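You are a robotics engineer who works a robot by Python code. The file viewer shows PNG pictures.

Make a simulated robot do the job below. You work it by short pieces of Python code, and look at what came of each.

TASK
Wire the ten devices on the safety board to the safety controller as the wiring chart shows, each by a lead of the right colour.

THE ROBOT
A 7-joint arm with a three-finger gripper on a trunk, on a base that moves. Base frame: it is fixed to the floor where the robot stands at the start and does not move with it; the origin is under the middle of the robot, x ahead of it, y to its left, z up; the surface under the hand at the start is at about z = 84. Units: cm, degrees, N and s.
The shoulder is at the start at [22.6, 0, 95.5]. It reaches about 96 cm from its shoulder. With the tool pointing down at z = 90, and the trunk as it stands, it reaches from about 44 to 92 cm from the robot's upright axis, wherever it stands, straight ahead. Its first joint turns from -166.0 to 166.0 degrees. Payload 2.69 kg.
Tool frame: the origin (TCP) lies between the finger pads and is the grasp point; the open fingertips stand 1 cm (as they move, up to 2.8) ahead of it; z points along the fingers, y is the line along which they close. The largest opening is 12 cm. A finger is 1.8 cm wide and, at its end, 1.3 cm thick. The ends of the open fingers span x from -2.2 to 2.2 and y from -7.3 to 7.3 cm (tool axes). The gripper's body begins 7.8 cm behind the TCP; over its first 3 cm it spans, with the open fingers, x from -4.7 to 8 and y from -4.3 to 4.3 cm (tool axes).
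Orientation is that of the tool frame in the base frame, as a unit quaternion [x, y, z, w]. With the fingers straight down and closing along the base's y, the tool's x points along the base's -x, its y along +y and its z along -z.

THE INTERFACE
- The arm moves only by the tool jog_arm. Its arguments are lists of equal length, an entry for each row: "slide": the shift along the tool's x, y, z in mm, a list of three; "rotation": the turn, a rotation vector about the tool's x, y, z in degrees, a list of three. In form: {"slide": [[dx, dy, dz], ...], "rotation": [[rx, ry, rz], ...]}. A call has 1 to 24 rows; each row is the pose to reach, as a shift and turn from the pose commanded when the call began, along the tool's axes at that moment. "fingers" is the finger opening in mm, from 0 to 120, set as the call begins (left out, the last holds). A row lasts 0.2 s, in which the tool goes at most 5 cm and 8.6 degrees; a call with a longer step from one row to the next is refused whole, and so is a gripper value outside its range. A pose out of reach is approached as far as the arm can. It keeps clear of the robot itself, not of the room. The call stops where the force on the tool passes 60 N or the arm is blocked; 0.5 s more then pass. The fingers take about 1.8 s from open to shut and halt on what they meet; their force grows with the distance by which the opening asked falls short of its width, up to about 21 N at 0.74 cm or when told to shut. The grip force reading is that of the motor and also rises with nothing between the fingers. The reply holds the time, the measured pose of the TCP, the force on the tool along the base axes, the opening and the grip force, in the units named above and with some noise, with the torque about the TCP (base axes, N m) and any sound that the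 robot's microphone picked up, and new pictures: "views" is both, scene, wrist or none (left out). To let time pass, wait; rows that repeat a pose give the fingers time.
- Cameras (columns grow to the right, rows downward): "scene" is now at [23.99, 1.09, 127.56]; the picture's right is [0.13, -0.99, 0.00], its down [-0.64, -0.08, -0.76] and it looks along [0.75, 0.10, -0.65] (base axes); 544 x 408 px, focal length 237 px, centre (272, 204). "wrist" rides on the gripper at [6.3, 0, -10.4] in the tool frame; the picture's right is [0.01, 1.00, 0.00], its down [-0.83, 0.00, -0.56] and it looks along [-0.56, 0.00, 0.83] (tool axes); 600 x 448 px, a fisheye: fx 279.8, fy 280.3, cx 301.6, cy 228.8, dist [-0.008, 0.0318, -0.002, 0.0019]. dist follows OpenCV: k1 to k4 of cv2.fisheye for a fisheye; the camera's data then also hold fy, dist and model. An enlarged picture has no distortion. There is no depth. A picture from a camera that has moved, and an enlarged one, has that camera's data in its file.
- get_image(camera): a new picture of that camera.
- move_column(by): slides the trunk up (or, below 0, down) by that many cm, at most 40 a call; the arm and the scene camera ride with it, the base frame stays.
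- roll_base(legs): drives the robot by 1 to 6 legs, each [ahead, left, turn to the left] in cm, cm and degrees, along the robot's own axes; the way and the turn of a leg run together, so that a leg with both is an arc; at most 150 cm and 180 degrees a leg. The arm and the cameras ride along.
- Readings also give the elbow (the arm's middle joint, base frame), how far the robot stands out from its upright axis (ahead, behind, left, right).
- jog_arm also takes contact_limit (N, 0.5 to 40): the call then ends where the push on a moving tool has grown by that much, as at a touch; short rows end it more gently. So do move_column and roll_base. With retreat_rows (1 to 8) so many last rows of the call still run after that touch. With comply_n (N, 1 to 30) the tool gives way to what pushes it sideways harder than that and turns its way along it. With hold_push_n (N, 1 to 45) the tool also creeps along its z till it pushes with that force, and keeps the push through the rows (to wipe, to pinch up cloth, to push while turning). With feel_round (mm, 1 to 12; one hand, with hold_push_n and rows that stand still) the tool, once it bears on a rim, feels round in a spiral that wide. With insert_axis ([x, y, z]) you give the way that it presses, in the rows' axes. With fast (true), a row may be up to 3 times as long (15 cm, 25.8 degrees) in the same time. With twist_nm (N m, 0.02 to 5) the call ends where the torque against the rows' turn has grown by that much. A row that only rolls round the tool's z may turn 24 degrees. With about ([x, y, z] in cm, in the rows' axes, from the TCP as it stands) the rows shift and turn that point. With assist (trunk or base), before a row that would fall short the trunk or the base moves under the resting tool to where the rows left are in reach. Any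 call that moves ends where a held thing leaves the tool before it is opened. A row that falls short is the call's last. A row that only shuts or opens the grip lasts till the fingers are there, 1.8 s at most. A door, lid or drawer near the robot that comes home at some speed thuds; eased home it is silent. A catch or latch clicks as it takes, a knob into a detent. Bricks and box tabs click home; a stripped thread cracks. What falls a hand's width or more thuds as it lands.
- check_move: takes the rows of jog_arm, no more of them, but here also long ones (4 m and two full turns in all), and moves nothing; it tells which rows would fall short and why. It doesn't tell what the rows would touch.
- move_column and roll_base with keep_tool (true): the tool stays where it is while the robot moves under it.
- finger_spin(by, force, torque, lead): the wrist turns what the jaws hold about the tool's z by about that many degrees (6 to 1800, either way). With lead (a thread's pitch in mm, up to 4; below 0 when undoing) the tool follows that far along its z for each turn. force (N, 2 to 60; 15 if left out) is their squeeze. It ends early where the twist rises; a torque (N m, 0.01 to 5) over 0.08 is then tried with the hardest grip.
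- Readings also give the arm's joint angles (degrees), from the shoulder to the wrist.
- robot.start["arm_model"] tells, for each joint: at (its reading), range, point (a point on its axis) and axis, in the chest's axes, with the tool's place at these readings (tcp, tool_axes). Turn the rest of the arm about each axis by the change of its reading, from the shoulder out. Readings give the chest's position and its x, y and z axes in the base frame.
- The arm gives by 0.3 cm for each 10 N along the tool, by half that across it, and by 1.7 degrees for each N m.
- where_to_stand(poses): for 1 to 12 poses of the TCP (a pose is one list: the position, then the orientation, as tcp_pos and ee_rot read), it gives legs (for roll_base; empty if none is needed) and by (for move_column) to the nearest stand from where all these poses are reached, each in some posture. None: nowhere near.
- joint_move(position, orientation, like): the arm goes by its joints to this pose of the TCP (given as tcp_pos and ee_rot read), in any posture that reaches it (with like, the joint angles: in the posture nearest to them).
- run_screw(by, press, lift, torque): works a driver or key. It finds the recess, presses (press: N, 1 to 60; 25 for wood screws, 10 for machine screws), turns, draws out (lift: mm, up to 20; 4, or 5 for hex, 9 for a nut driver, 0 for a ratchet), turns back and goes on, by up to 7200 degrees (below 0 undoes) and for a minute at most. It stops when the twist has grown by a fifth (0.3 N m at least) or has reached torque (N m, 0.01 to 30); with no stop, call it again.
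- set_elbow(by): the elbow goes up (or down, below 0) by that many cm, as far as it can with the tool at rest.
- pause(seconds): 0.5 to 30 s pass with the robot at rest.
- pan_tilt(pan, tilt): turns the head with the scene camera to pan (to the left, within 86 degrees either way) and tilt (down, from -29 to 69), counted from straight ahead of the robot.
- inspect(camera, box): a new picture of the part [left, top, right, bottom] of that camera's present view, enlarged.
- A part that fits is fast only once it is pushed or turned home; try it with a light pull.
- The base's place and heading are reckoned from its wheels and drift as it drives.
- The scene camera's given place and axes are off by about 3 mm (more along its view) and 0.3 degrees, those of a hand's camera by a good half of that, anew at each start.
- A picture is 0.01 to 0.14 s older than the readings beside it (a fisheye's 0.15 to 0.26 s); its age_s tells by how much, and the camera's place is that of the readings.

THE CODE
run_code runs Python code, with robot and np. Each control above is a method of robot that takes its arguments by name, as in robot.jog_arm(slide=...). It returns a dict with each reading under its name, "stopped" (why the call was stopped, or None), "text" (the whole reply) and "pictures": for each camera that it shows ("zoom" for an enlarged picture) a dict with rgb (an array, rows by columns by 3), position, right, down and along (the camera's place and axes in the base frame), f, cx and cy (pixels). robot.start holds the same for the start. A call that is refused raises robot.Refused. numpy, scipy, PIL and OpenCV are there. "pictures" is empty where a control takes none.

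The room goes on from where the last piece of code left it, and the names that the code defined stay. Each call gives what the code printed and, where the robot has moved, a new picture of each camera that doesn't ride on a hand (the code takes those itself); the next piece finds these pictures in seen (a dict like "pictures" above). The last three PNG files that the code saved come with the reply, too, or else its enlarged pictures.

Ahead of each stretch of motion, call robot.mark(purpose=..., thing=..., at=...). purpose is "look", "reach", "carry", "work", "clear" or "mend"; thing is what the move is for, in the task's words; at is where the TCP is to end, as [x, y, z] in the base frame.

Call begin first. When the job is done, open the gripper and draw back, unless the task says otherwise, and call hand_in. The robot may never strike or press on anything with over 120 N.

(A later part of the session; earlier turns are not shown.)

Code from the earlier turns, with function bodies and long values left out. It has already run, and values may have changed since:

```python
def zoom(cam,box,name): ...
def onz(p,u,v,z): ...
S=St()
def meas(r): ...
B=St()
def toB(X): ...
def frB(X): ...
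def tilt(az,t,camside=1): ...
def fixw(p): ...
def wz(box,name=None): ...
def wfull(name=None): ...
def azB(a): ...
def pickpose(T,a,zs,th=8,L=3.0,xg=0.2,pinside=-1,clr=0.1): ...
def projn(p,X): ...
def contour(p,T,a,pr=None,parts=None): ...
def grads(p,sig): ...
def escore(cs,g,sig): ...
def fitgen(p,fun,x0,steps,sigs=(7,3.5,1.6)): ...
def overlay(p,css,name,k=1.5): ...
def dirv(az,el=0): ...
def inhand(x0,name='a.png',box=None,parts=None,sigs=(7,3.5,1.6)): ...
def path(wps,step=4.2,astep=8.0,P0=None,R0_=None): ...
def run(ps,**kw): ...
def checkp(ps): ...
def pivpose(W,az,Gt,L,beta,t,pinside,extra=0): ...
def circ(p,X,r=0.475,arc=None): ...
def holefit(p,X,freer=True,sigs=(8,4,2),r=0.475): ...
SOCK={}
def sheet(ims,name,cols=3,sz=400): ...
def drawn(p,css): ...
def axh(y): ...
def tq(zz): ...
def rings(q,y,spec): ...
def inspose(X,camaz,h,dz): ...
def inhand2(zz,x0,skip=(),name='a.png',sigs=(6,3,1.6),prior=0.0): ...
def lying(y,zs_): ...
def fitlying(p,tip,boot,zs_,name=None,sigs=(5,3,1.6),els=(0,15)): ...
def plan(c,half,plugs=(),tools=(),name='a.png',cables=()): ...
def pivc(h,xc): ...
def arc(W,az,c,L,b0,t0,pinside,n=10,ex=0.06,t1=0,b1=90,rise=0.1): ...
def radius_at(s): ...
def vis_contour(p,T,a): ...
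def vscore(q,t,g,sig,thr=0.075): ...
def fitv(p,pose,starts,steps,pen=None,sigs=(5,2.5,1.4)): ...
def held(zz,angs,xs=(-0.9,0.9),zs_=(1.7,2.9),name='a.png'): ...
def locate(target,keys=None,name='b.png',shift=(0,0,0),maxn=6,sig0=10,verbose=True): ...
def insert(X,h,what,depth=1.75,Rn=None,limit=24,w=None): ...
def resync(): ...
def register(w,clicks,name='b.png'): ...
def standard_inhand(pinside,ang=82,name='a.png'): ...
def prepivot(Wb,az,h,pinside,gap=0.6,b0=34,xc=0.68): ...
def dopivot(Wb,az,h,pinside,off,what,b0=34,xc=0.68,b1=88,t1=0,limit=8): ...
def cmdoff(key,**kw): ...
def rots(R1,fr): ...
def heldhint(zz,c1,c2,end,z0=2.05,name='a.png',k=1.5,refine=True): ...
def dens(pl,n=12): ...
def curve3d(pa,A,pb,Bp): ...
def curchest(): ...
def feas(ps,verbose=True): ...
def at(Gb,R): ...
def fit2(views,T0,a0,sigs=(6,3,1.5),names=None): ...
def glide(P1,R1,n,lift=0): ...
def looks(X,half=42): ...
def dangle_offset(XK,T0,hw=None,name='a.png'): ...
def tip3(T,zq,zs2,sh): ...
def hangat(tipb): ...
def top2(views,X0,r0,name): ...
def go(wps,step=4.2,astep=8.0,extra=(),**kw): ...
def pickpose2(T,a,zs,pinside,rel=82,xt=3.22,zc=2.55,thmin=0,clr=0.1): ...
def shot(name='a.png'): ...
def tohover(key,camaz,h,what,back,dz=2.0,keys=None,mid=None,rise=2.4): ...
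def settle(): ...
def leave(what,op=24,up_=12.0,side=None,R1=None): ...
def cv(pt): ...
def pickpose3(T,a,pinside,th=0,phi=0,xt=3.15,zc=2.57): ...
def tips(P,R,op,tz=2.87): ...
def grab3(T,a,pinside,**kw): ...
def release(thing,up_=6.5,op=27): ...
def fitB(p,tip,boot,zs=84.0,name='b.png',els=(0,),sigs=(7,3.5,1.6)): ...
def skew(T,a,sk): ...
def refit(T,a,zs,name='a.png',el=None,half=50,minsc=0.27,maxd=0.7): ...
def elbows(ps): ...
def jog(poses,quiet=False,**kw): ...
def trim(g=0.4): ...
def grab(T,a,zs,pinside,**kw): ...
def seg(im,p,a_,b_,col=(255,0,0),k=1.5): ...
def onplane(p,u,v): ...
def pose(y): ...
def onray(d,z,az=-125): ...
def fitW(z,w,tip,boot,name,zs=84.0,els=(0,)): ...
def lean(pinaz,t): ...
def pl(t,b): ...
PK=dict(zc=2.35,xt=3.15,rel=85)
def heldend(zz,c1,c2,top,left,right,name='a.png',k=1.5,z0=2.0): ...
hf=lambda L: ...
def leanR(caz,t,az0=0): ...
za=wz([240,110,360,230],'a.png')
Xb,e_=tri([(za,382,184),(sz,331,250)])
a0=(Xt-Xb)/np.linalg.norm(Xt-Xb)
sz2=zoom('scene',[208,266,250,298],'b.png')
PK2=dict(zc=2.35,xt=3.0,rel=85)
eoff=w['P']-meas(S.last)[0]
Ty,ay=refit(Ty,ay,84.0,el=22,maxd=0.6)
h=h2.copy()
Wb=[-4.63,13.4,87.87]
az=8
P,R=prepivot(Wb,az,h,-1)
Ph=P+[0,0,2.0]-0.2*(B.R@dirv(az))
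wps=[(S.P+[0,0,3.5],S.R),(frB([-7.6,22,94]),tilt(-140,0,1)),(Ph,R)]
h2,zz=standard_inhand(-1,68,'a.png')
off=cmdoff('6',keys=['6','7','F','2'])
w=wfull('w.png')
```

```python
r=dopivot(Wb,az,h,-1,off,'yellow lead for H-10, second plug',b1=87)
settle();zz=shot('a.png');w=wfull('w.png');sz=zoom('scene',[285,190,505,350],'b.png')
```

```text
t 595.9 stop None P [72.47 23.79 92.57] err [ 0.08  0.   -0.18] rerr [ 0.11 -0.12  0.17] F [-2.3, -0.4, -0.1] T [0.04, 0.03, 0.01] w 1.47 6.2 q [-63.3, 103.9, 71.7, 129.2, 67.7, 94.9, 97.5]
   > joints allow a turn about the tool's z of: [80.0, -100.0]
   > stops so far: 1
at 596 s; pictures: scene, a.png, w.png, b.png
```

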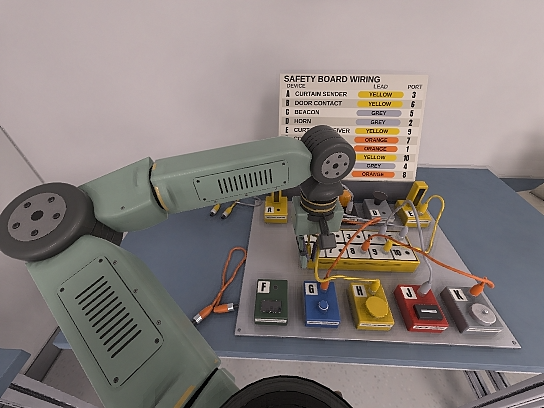

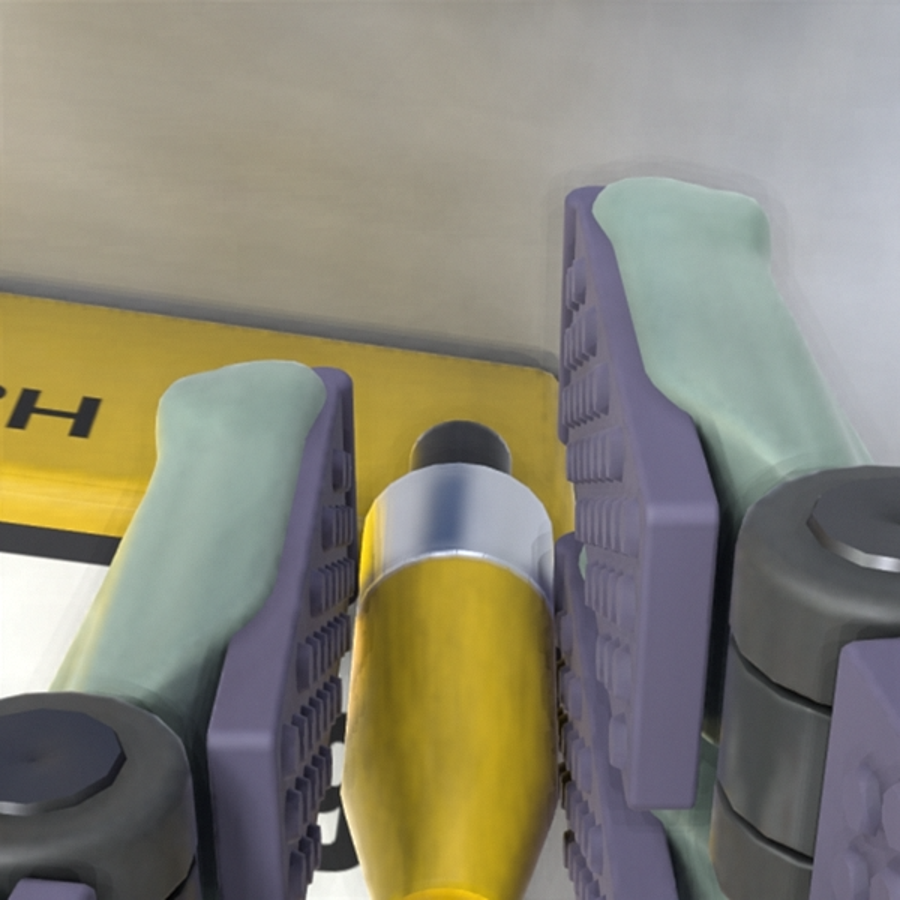

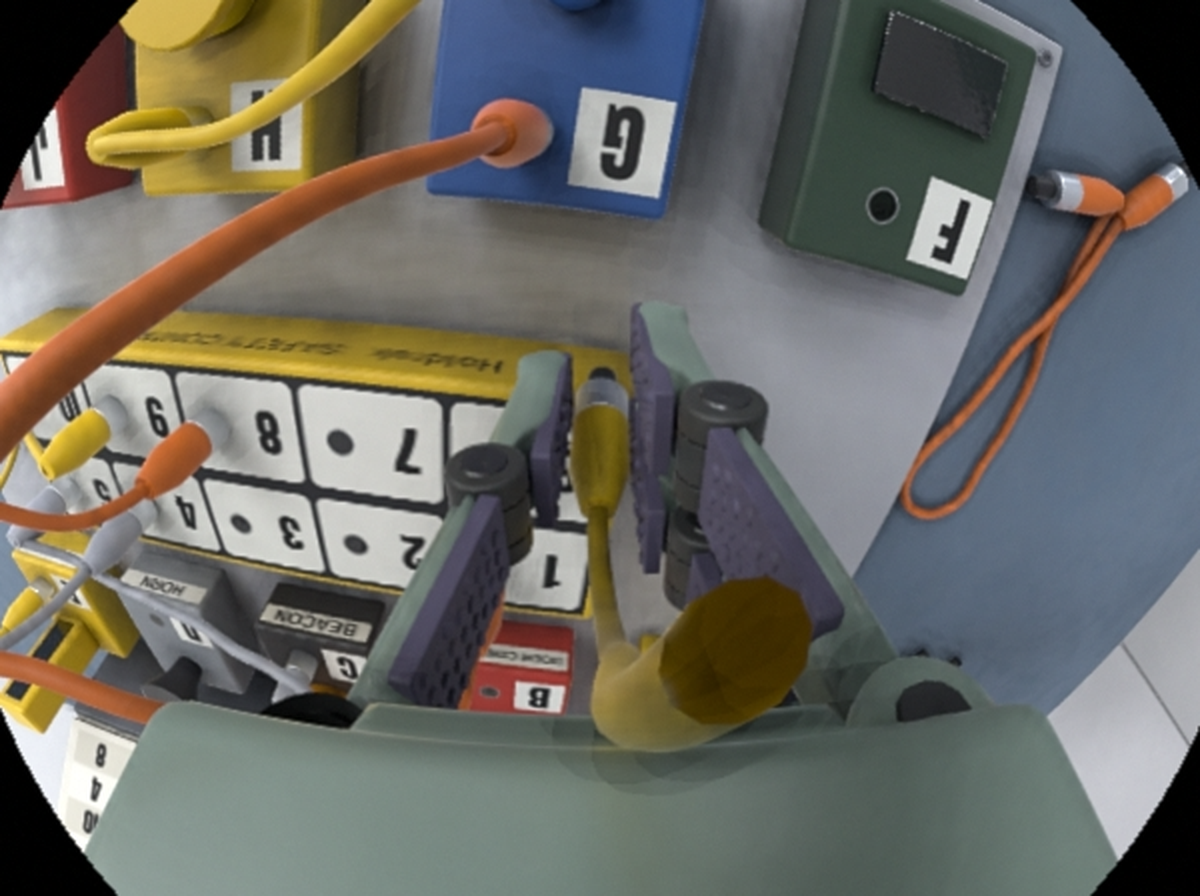

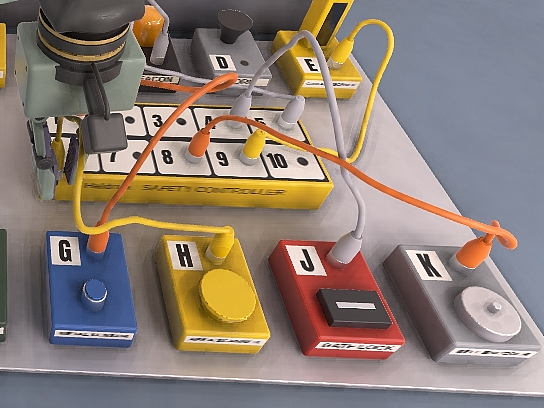

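```python
h=heldhint(zz,464,551,890,z0=2.0,name='a.png')
zz2=wz([230,150,370,290],'b.png')
h3=heldhint(zz,464,551,None,z0=1.9,name='c.png')
```

```text
hint fit [-1.31  0.02  1.88 12.54  0.  ] [-1.98  2.82 -0.88 -0.98]
held: tip [-0.68  0.04  4.76] angle [11.77  0.97] G3 [-1.29 -0.01  1.83]
hint fit [-1.28  0.02  1.9   9.29  0.  ] [0. 0. 0.]
held: tip [-0.68  0.04  4.76] angle [11.78  0.97] G3 [-1.29 -0.01  1.83]
at 596 s; pictures: a.png, b.png, c.png
```

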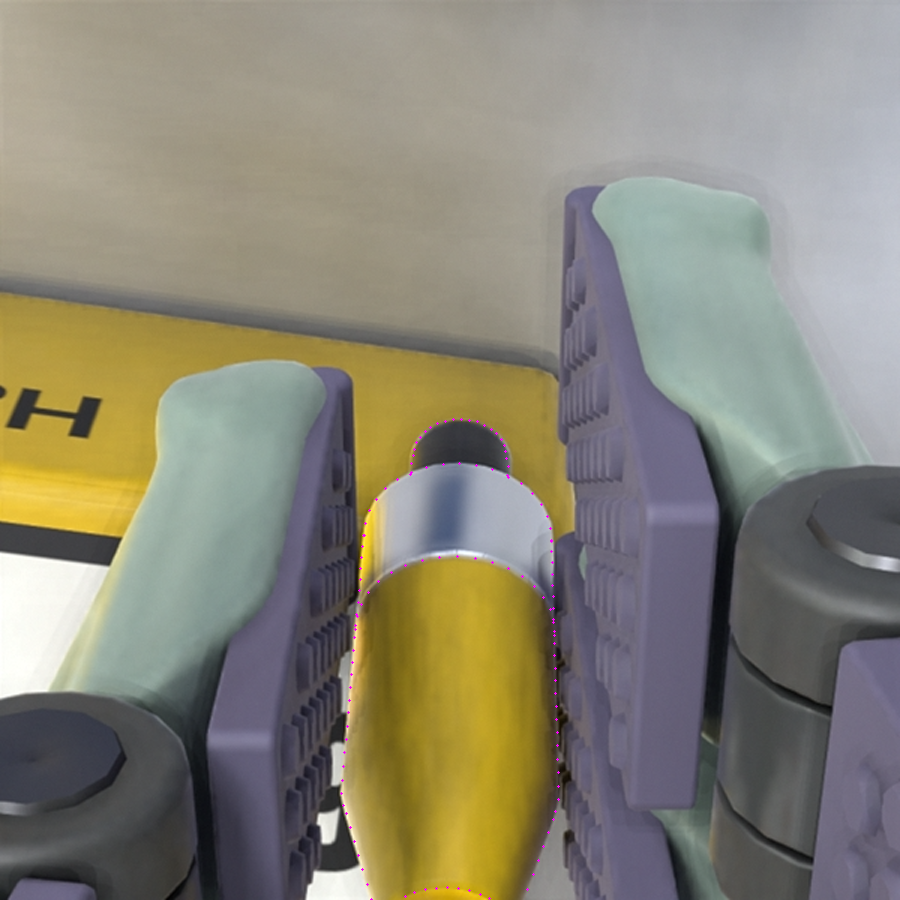

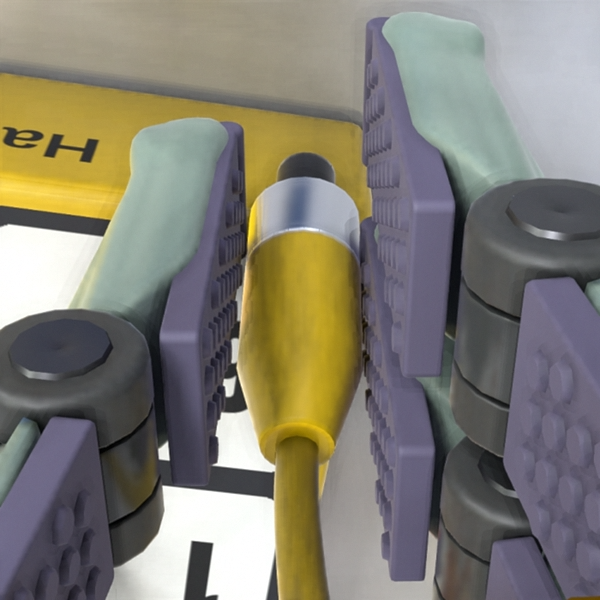

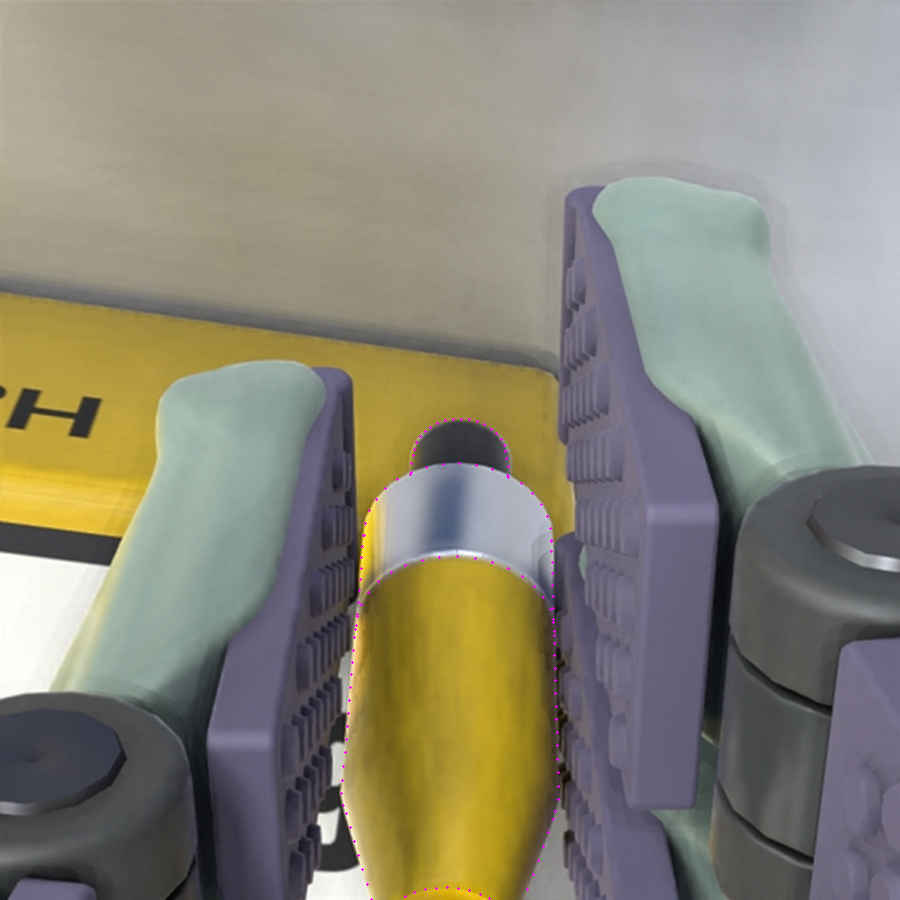

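```python
Rq=tilt(155,0,1);dq=B.R@dirv(155)
Cq=frB([-4.38-0.08,14.35,89.75])+1.0*dq   # plug axis when it touches the corner
Pq=Cq+1.85*dq
robot.mark(purpose='mend',thing='yellow plug sits at the pad\'s edge: push it back into the grip at the controller\'s corner',at=(Cq+0.35*dq).tolist())
wps=[(S.P+0.7*(B.R@dirv(175))+[0,0,0.0],S.R),(Pq+[0,0,1.3],Rq),(Pq,Rq)]
r=go(wps,step=2.0,contact_limit=4)
settle();zz=wz([230,130,370,270],'a.png');w=wfull('w.png')
h=heldhint(shot('b.png'),464,551,None,z0=1.85,name='b.png')
print('TCP',toB(w['P']),'want',toB(Pq))
print(projn(zz,np.array([frB([-4.71,14.6,88.72]),frB([-4.71,14.6,84.5]),frB([-4.71,12,88.72]),frB([-2,14.6,88.72])])))
```

```text
t 598.8 stop None P [71.74 25.97 89.65] err [-0.01  0.05 -0.1 ] rerr [ 0.04 -0.25  0.18] F [-0.1, 0.4, -0.2] T [0.01, -0.03, 0.01] w 1.47 5.9 q [-66.9, 99.7, 73.6, 133.3, 71.8, 95.0, 131.0]
   > joints allow a turn about the tool's z of: [40.0, -130.0]
   > stops so far: 1
hint fit [-1.25  0.02  1.85  9.14  0.  ] [ 0. -0.  0.]
held: tip [-0.69  0.05  4.69] angle [10.41  1.23] G3 [-1.23 -0.02  1.74]
TCP [-6.97 15.38 89.75] want [-7.04 15.55 89.75]
[[320.46 510.09]
 [316.92 345.8 ]
 [142.05 574.35]
 [399.46 648.92]]
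at 599 s; pictures: scene, a.png, w.png, b.png
```

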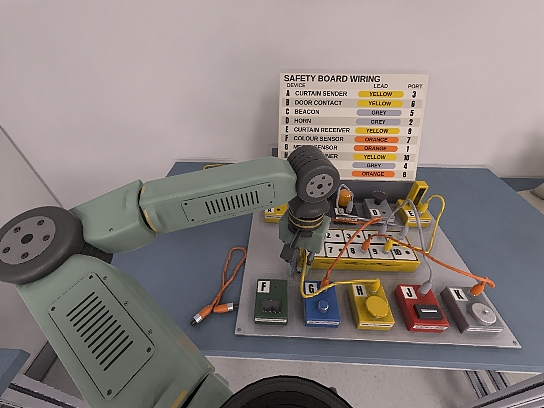

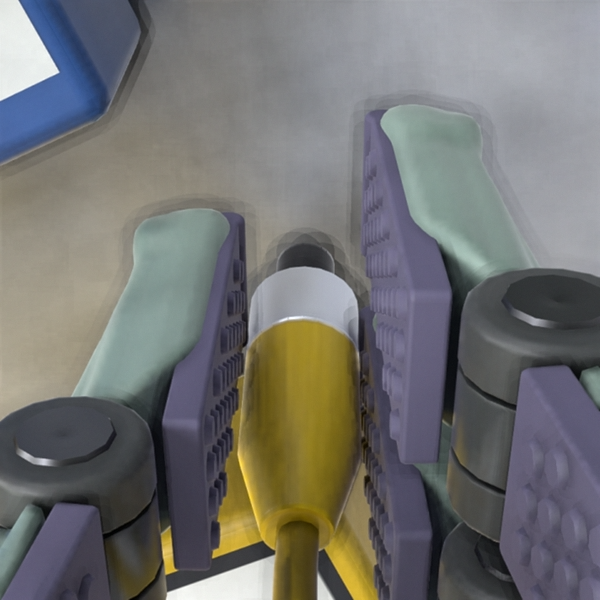

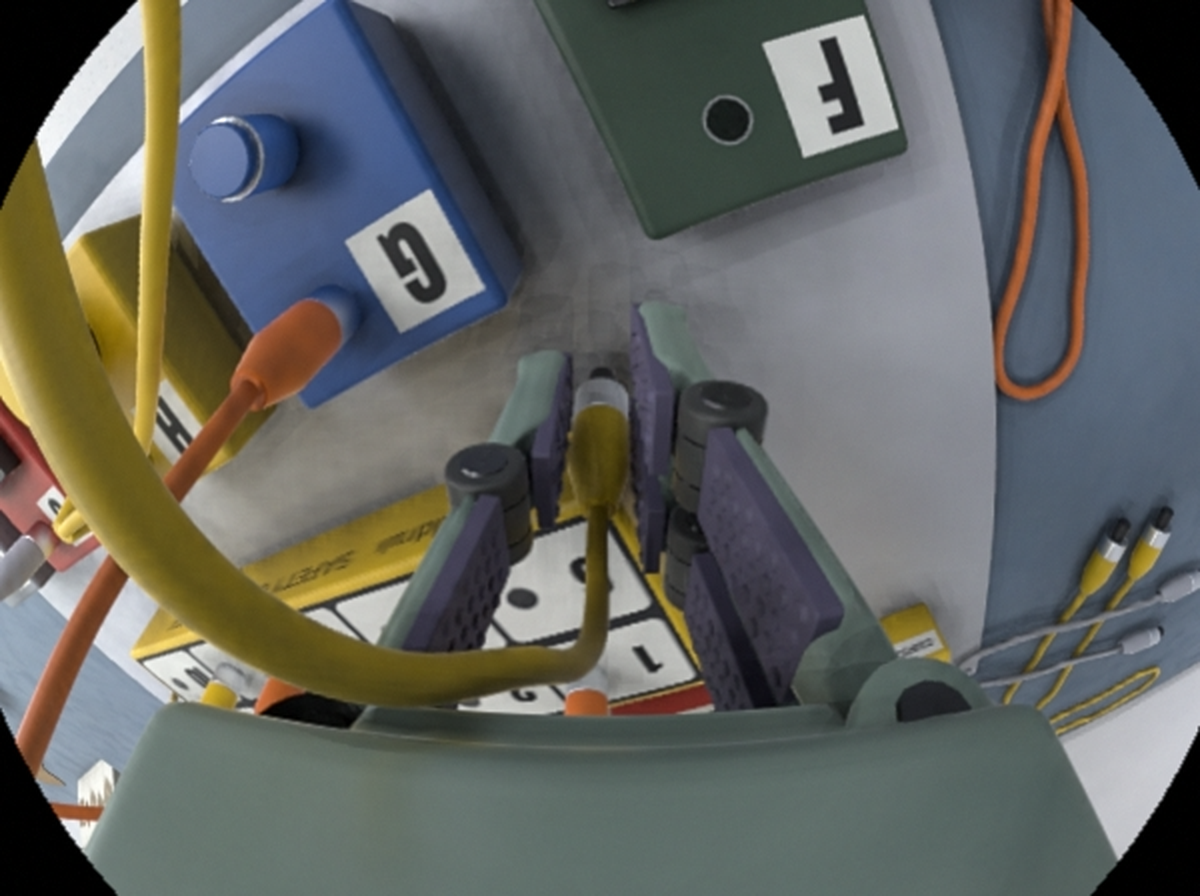

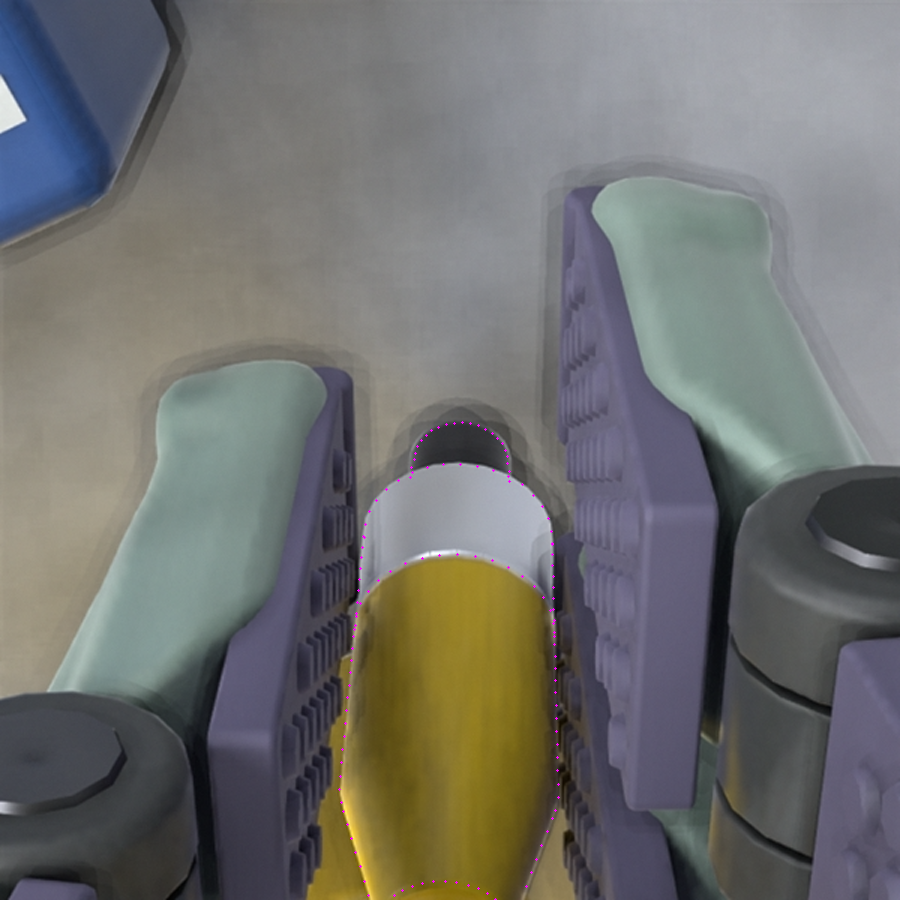

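```python
Xc=onz(zz,303,510,88.72);ct=w['R'].T@(Xc-w['P']);print('corner in tool',ct)
trav=(-ct[0]+0.1)-1.15;print(trav)
P0=S.P.copy();d=-S.R[:,0];lat=S.R[:,1]*(ct[1]-0.0)
r=jog([(P0+f*(trav*d)+min(1,2*f)*lat,S.R) for f in (0.3,0.55,0.8,1.0)],contact_limit=13)
settle();zz=shot('a.png');w=wfull('w.png')
```

```text
corner in tool [-2.38  0.01  1.03]
1.3303365355755679
t 600.5 stop None P [72.71 25.26 89.75] err [-0.13  0.09  0.  ] rerr [0.25 0.04 0.33] F [-6.0, 2.1, -1.0] T [0.05, 0.14, 0.05] w 1.47 6.8 q [-65.3, 99.8, 74.4, 131.2, 72.2, 95.2, 131.6]
   > joints allow a turn about the tool's z of: [40.0, -140.0]
   > stops so far: 1
at 601 s; pictures: scene, a.png, w.png
```

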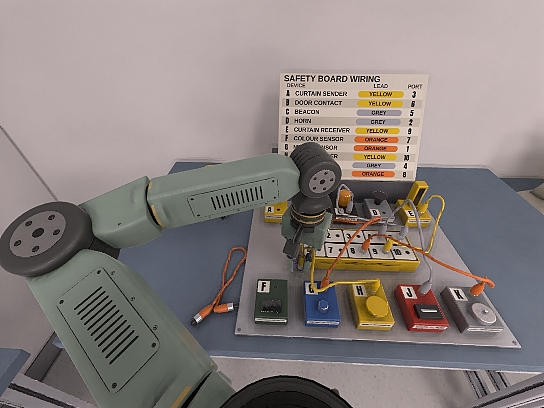

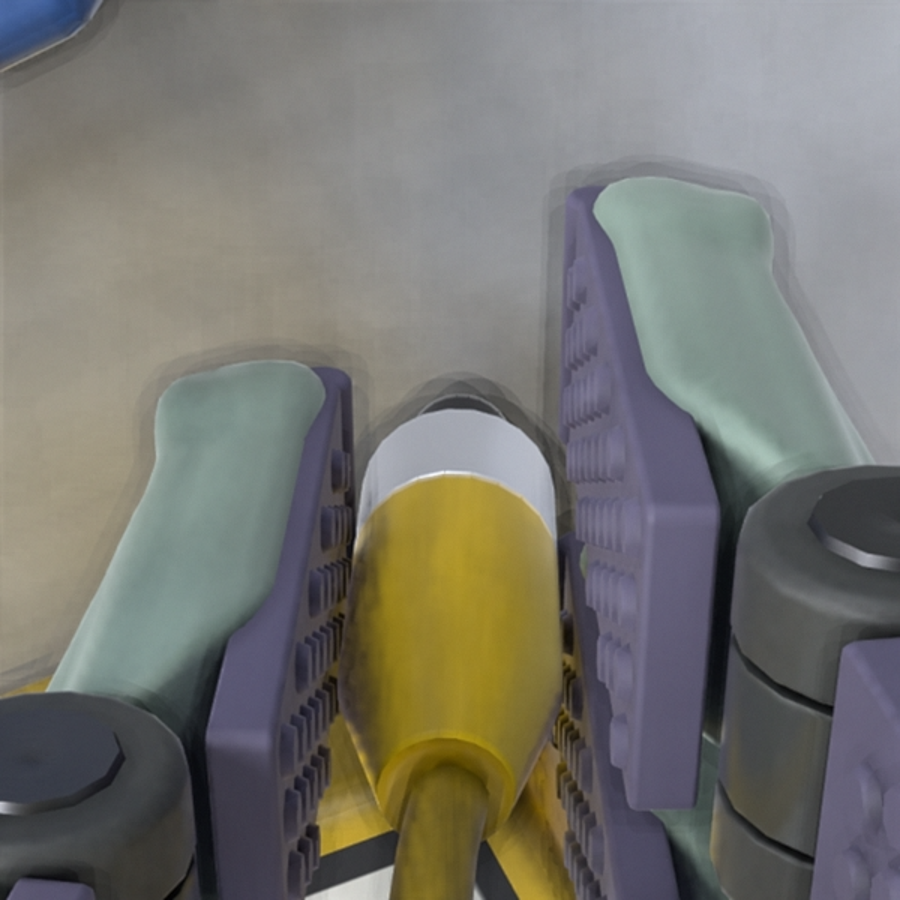

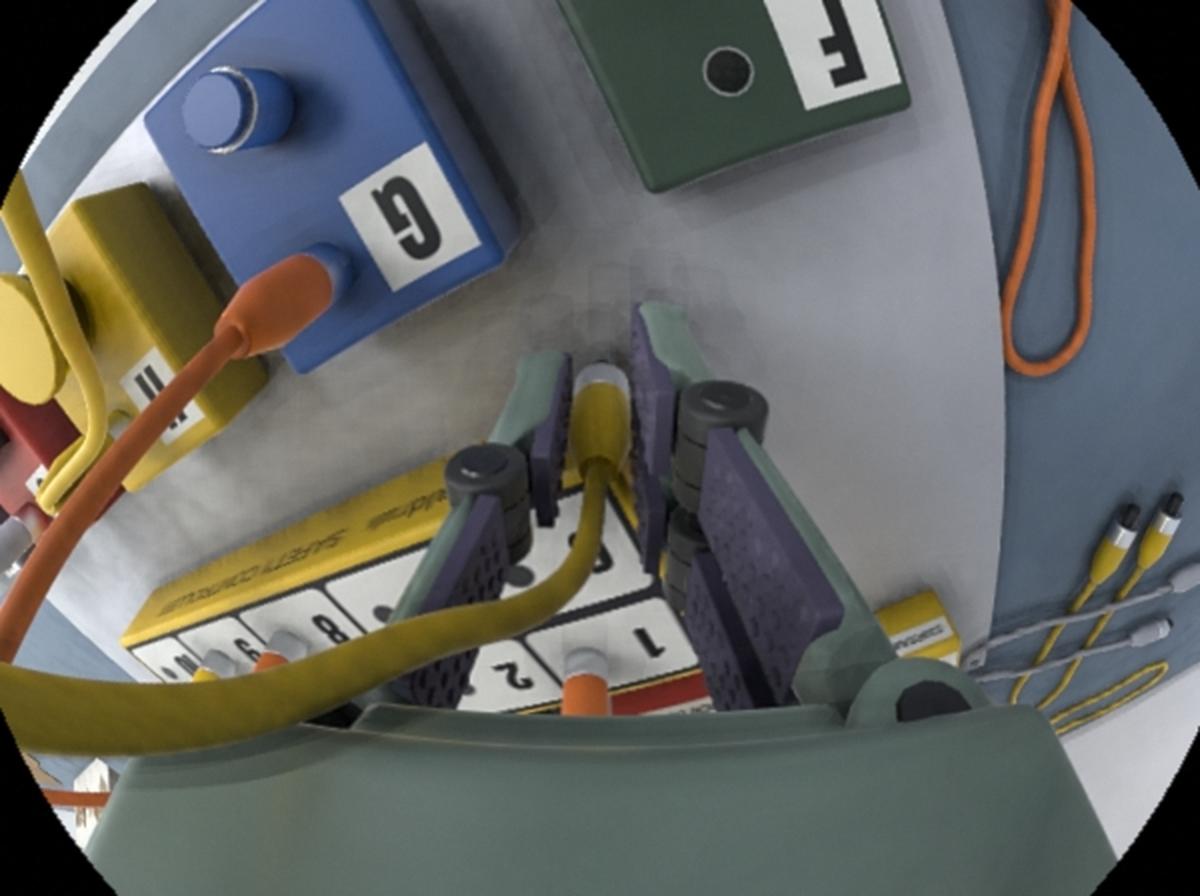

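```python
h=heldhint(zz,409,472,733,z0=1.85,name='a.png')
def movedcam(w,P,R):
    q=dict(w);D=R@w['R'].T
    q['position']=P+D@(np.array(w['position'])-w['P'])
    for k in ('right','down','along'): q[k]=D@np.array(w[k])
    q['P']=P;q['R']=R;return q
wo=movedcam(w,np.array([61.92,13.43,99.61]),leanR(-165,2))
print(projn(wo,np.array([frB(SOCK['7']),frB(SOCK['2'])]))*2,'(612,547) (590,605)')
print('J side')
cJ=curve3d(wo,hf([(300,325),(278,370),(278,420),(295,480),(302,560),(308,640),(312,690)]),sz,[(357,235),(362,210),(350,180),(340,150),(335,110),(328,70),(315,42),(303,33)])
print('K-8')
cK=curve3d(wo,hf([(400,562),(350,530),(305,490),(265,430),(200,355),(130,290),(60,235)]),sz,[(207,130),(222,118),(245,120),(280,135),(320,157),(370,180),(420,203),(470,222),(510,240)])
```

```text
hint fit [-0.56  0.02  1.84  0.3   0.  ] [-0.29  0.39 -0.11 -0.09]
held: tip [-0.51  0.03  4.71] angle [0.07 0.91] G3 [-0.52 -0.01  1.71]
[[607.63 555.59]
 [585.05 617.2 ]] (612,547) (590,605)
J side
(150.0, 162.5) [357. 235.] [-12.92  -8.54  93.57] 0.0
(139.0, 185.0) [362. 210.] [-12.69  -7.76  96.51] 0.02
(139.0, 210.0) [354. 190.] [-11.56  -7.33  97.36] 0.02
(147.5, 240.0) [347. 170.] [-12.22  -5.2  100.53] 0.03
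(151.0, 280.0) [340. 147.] [-11.57  -4.29 102.25] 0.01
(154.0, 320.0) [337. 127.] [-11.39  -3.46 104.06] 0.04
(156.0, 345.0) [336. 117.] [-11.4   -2.98 105.09] 0.02
K-8
(200.0, 281.0) [320. 157.] [-13.4   -1.81 103.33] 0.02
(175.0, 265.0) [324. 159.] [-11.89  -3.49 101.29] 0.02
(152.5, 245.0) [345. 168.] [-12.7   -4.54 101.32] 0.01
(132.5, 215.0) [378. 184.] [-16.64  -3.26 104.97] 0.01
(100.0, 177.5) [399. 193.] [-17.98  -3.38 105.93] 0.06
(65.0, 145.0) [424. 205.] [-18.23  -4.9  105.3 ] 0.0
(30.0, 117.5) [453. 216.] [-18.62  -6.51 104.9 ] 0.01
at 601 s; pictures: a.png
```

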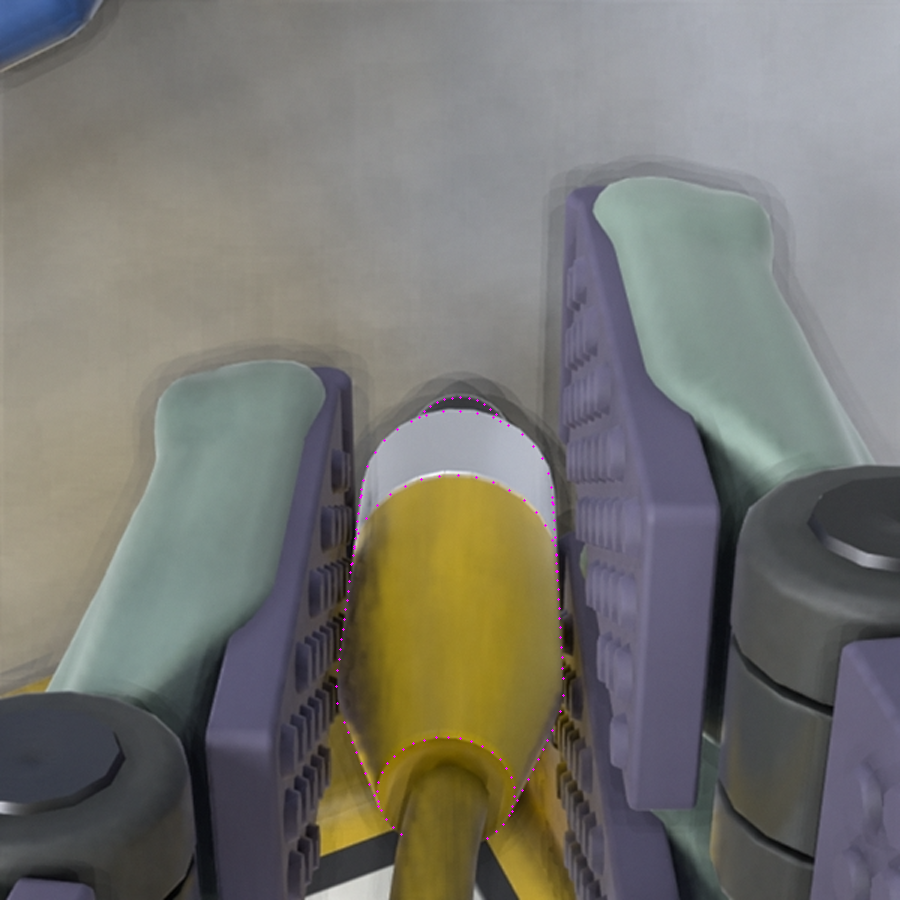

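```python
wo=movedcam(w,np.array([79.61,14.66,98.73]),tilt(-16,0,1))
print(projn(wo,np.array([frB(SOCK['3']),frB(SOCK['2'])]))*2,'(750,272) (620,304)')
print('4 side')
c4=curve3d(wo,hf([(935,285),(990,360),(1035,450),(1052,560),(1050,640),(1045,710)]),sz,[(247,95),(258,72),(275,52),(293,40),(303,32),(315,42),(328,70)])
print('J side')
cJ=curve3d(wo,hf([(980,545),(1002,570),(995,600),(985,630),(973,675)]),sz,[(357,235),(362,210),(350,180),(340,150),(335,110),(328,70)])
print('K-8')
cK=curve3d(wo,hf([(803,440),(870,520),(905,590),(940,660)]),sz,[(207,130),(222,118),(245,120),(280,135),(320,157),(370,180)])
cK2=curve3d(wo,hf([(1115,505),(1135,540),(1105,630),(1085,700),(1060,730)]),sz,[(487,240),(497,225),(500,240),(512,245),(510,235),(470,222),(420,203),(370,180)])
```

```text
[[760.94 257.01]
 [618.21 296.56]] (750,272) (620,304)
4 side
(467.5, 142.5) [247.  95.] [ 2.28 -5.18 93.15] 0.03
(495.0, 180.0) [258.  72.] [ 1.44 -4.75 97.01] 0.06
(517.5, 225.0) [271.  57.] [ 0.35 -4.53 99.81] 0.06
(526.0, 280.0) [278.  50.] [ -1.18  -3.92 101.97] 0.01
(525.0, 320.0) [282.  47.] [ -2.36  -3.4  103.31] 0.01
(522.5, 355.0) [287.  44.] [ -3.39  -2.95 104.5 ] 0.01
J side
(490.0, 272.5) [357. 235.] [-12.03  -9.49  92.12] 0.12
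(501.0, 285.0) [362. 210.] [-11.31  -9.24  94.51] 0.03
(497.5, 300.0) [362. 212.] [-12.1   -8.48  95.42] 0.04
(492.5, 315.0) [361. 214.] [-12.9   -7.69  96.31] 0.0
(486.5, 337.5) [361. 214.] [-13.91  -6.58  97.79] 0.01
K-8
(401.5, 220.0) [207. 130.] [-2.43 -0.01 93.21] 0.1
(435.0, 260.0) [235. 119.] [-3.87 -1.26 96.35] 0.01
(452.5, 295.0) [260. 126.] [-5.99 -2.1  97.89] 0.02
(470.0, 330.0) [293. 142.] [-8.78 -3.27 99.3 ] 0.03
(557.5, 252.5) [458. 217.] [-10.92 -17.3   93.4 ] 0.03
(567.5, 270.0) [512. 244.] [-13.56 -19.37  94.09] 0.0
(552.5, 315.0) [491. 234.] [-15.   -14.99  97.59] 0.01
(542.5, 350.0) [487. 227.] [-16.19 -12.52 100.14] 0.01
(530.0, 365.0) [462. 219.] [-16.19 -10.48 101.03] 0.03
at 601 s; pictures: none, as the robot has not moved
```

```python
caz=212
P1,R1=inspose(frB(SOCK['10']),caz,h,3.6)
back=B.R@dirv(155)
jog([(S.P+0.25*back,S.R)],fingers=0,quiet=True)
wps=[(S.P+0.9*back+[0,0,3],S.R),(frB([-11.5,14.5,101]),tilt(165,0,1)),(frB([-13.5,6,107.3]),leanR(178,3)),(frB([-13,-5,108]),leanR(193,3)),(frB([-8.5,-12,106.3]),leanR(205,2)),(frB([-3.5,-11.3,101]),R1),(P1,R1)]
ps=path(wps);print(elbows(ps))
robot.mark(purpose='carry',thing='yellow lead: second plug to port 10',at=P1.tolist())
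r=go(wps,extra=[inspose(frB(SOCK['10']),caz,h,-2)],step=3.8)
settle();zz=shot('a.png');X=locate('10',keys=['10','7','3','2','D'],name=None);w=wfull('w.png');sz=zoom('scene',[300,170,520,335],'b.png')
```

```text
[-20.2   48.51 109.84]
t 605.4 stop None P [71.62 -0.65 96.94] err [ 0.1  -0.09 -0.09] rerr [ 0.21 -0.06  0.03] F [0.1, 0.2, 0.0] T [-0.01, -0.01, 0.02] w 1.47 20.8 q [-21.3, 111.0, 79.6, 101.4, 67.9, 94.8, 59.7]
   > joints allow a turn about the tool's z of: [110.0, -230.0]
   > stops so far: 1
   10 [-0.24  0.1   0.  ] 0.463 0.45 True
   7 [-0.18  0.06  0.  ] 0.466 0.5 True
   3 [0.59 0.07 0.  ] 0.344 0.16 False
   2 [0.3  0.77 0.  ] -0.0 0.18 False
   D [0.2  0.64 0.  ] 0.416 0.13 False
offset of 10 [-0.23  0.11 -0.03] from ['10', '7']
at 606 s; pictures: scene, a.png, w.png, b.png
```

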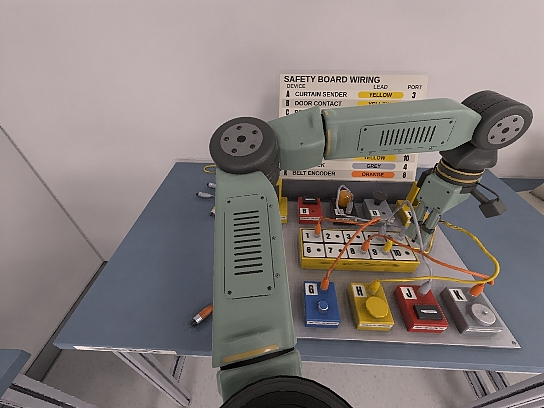

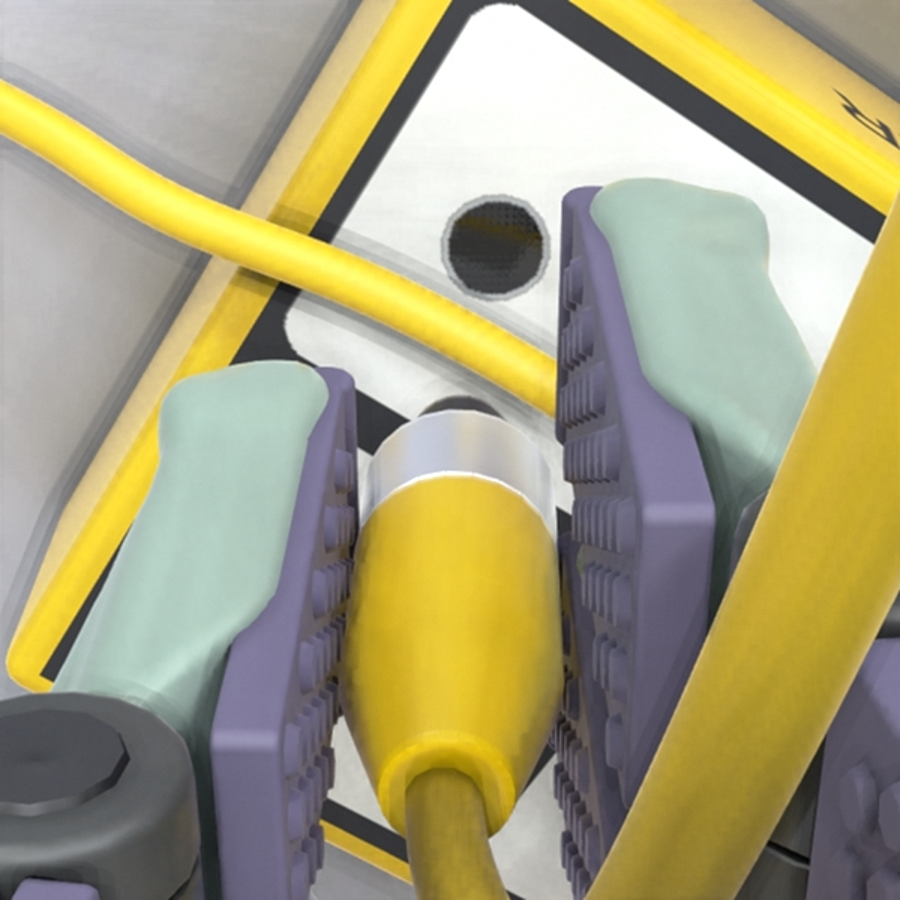

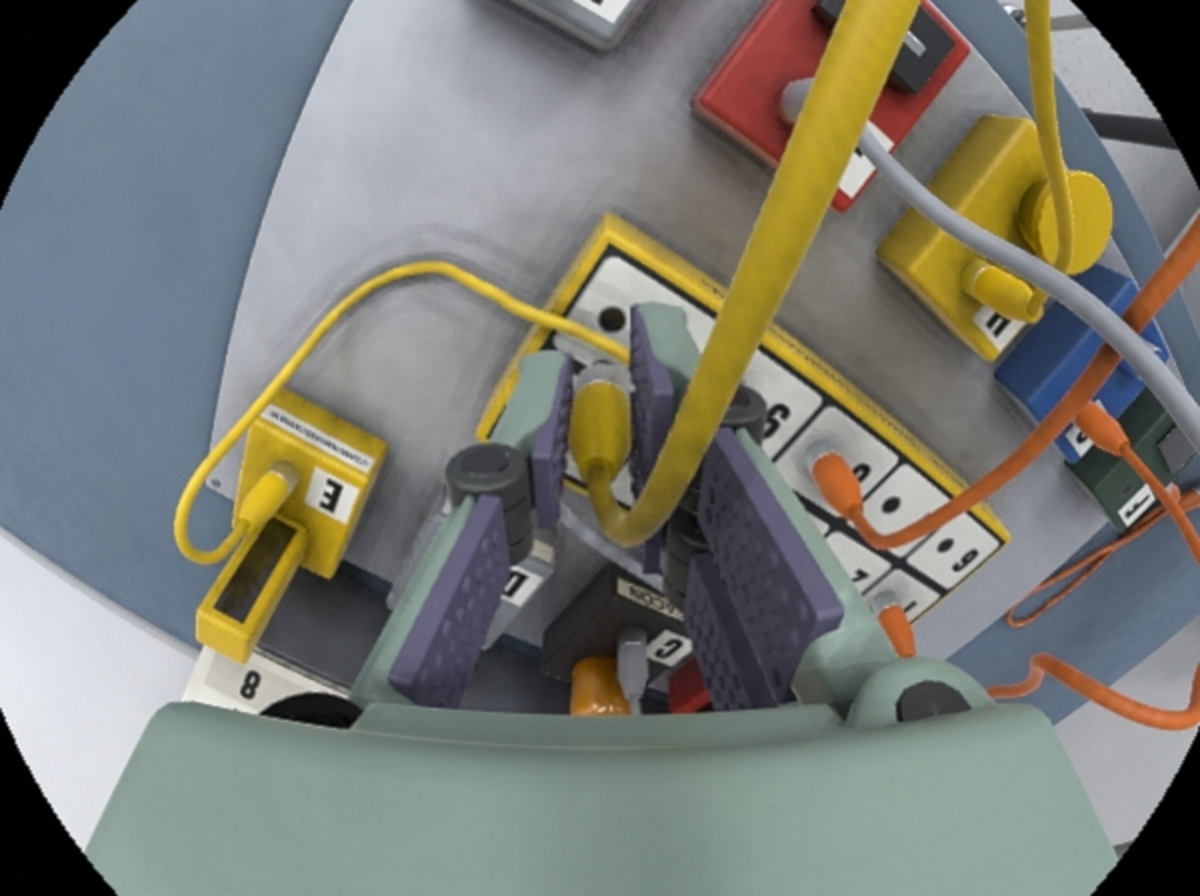

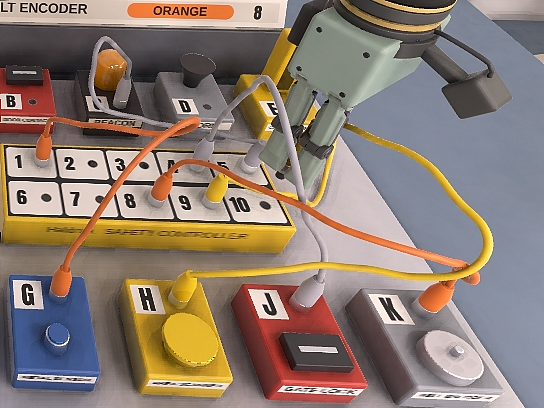

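```python
hA=heldhint(zz,410,472,733,z0=1.75,name=None);h=0.5*(h+hA)
caz=192;Rn=inspose(X,caz,h,0)[1]
eo=w['P']-S.P
def tipat(du,dv,dz): return (X+B.R@[du,dv,dz]-Rn@h[:3]-eo,Rn)
robot.mark(purpose='carry',thing='yellow lead: second plug to port 10, pushing the E-9 cable aside',at=tipat(0,0,0.25)[0].tolist())
Rm=rots(Rn,[0.4,0.8])
ps=[(tipat(-1.1,0.4,3.3)[0],Rm[0]),(tipat(-2.1,1.1,2.6)[0],Rm[1]),tipat(-2.3,1.3,1.2),tipat(-2.2,1.4,0.25),tipat(-1.0,1.4,0.22),tipat(0.2,1.2,0.22),tipat(0.3,0.4,0.22),tipat(0,0,0.22)]
r=jog(ps,contact_limit=4)
settle();zz=shot('a.png');w=wfull('w.png');sz=zoom('scene',[375,225,445,277],'b.png')
```

```text
hint fit [-0.51  0.02  1.73 -0.13  0.  ] [-0.42  0.57 -0.15 -0.13]
held: tip [-0.52  0.04  4.81] angle [1.57 0.92] G3 [-0.6  -0.01  1.82]
t 610.0 stop None P [71.1  -0.06 93.6 ] err [ 0.05  0.15 -0.04] rerr [-0.01  0.03  0.07] F [0.2, 0.3, -0.4] T [0.01, 0.0, -0.03] w 1.47 20.8 q [-21.8, 106.5, 80.1, 105.4, 72.3, 94.1, 77.0]
   > joints allow a turn about the tool's z of: [90.0, -250.0]
   > stops so far: 1
at 611 s; pictures: scene, a.png, w.png, b.png
```

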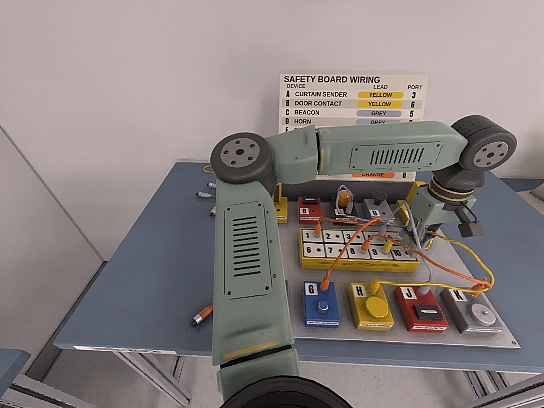

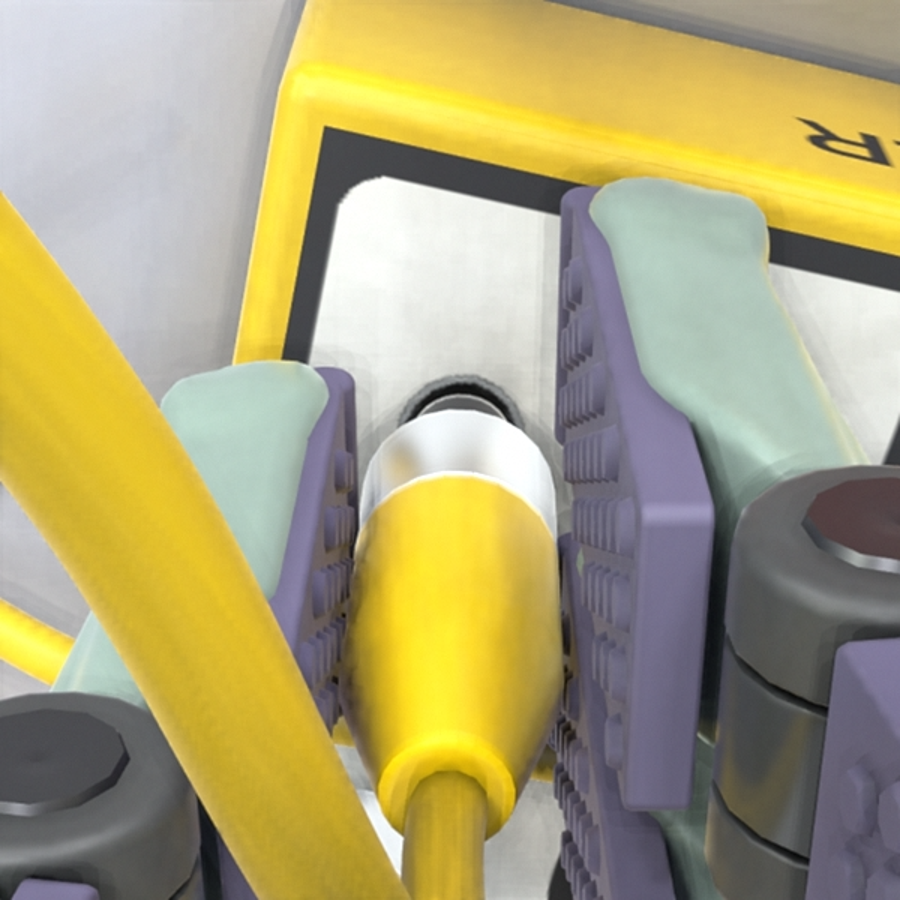

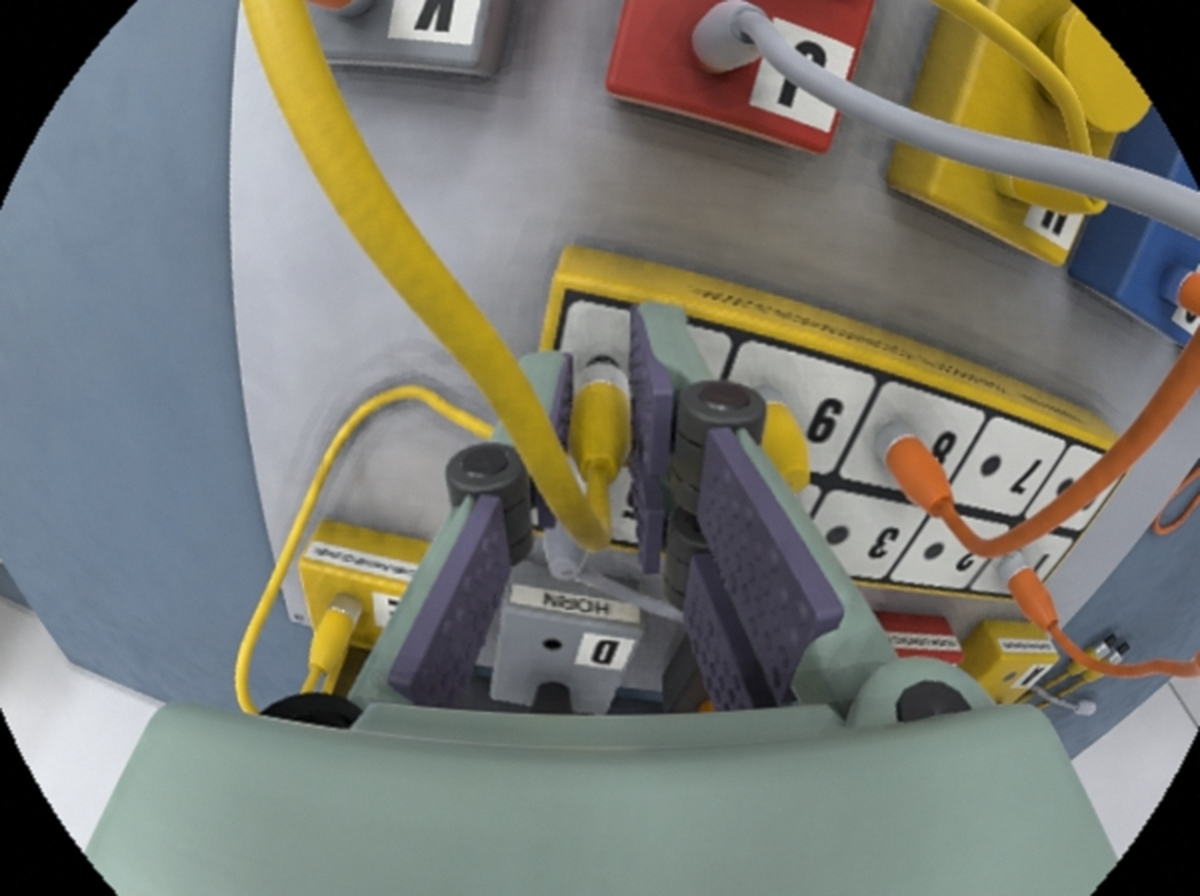

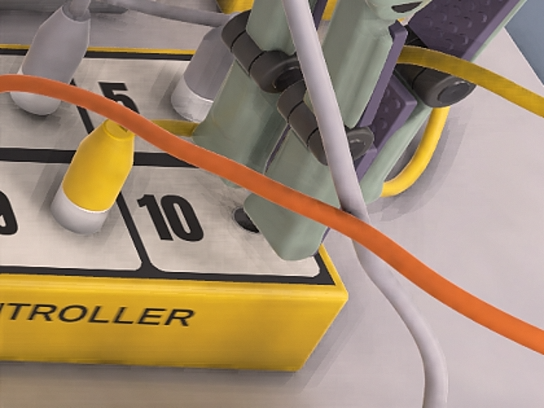

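```python
P0=S.P.copy()
robot.mark(purpose='work',thing='yellow lead: plug into port 10',at=(P0-[0,0,1.35]).tolist())
r=jog([(P0-[0,0,z_],S.R) for z_ in (0.3,0.65,1.0,1.35,1.7,2.1)],contact_limit=28)
print(P0[2]-meas(r)[0][2])
settle();zz=shot('a.png');w=wfull('w.png')
```

```text
t 612.2 stop None P [71.17 -0.26 92.14] err [ 0.12 -0.05  0.6 ] rerr [ 0.1  -0.19  0.3 ] F [1.4, 2.9, 13.4] T [0.11, -0.14, 0.0] w 1.47 20.7 q [-21.7, 105.5, 81.5, 106.2, 73.8, 93.0, 76.5]
   > joints allow a turn about the tool's z of: [90.0, -250.0]
   > heard: snap
   > stops so far: 1
1.495990326653697
at 613 s; pictures: scene, a.png, w.png
```

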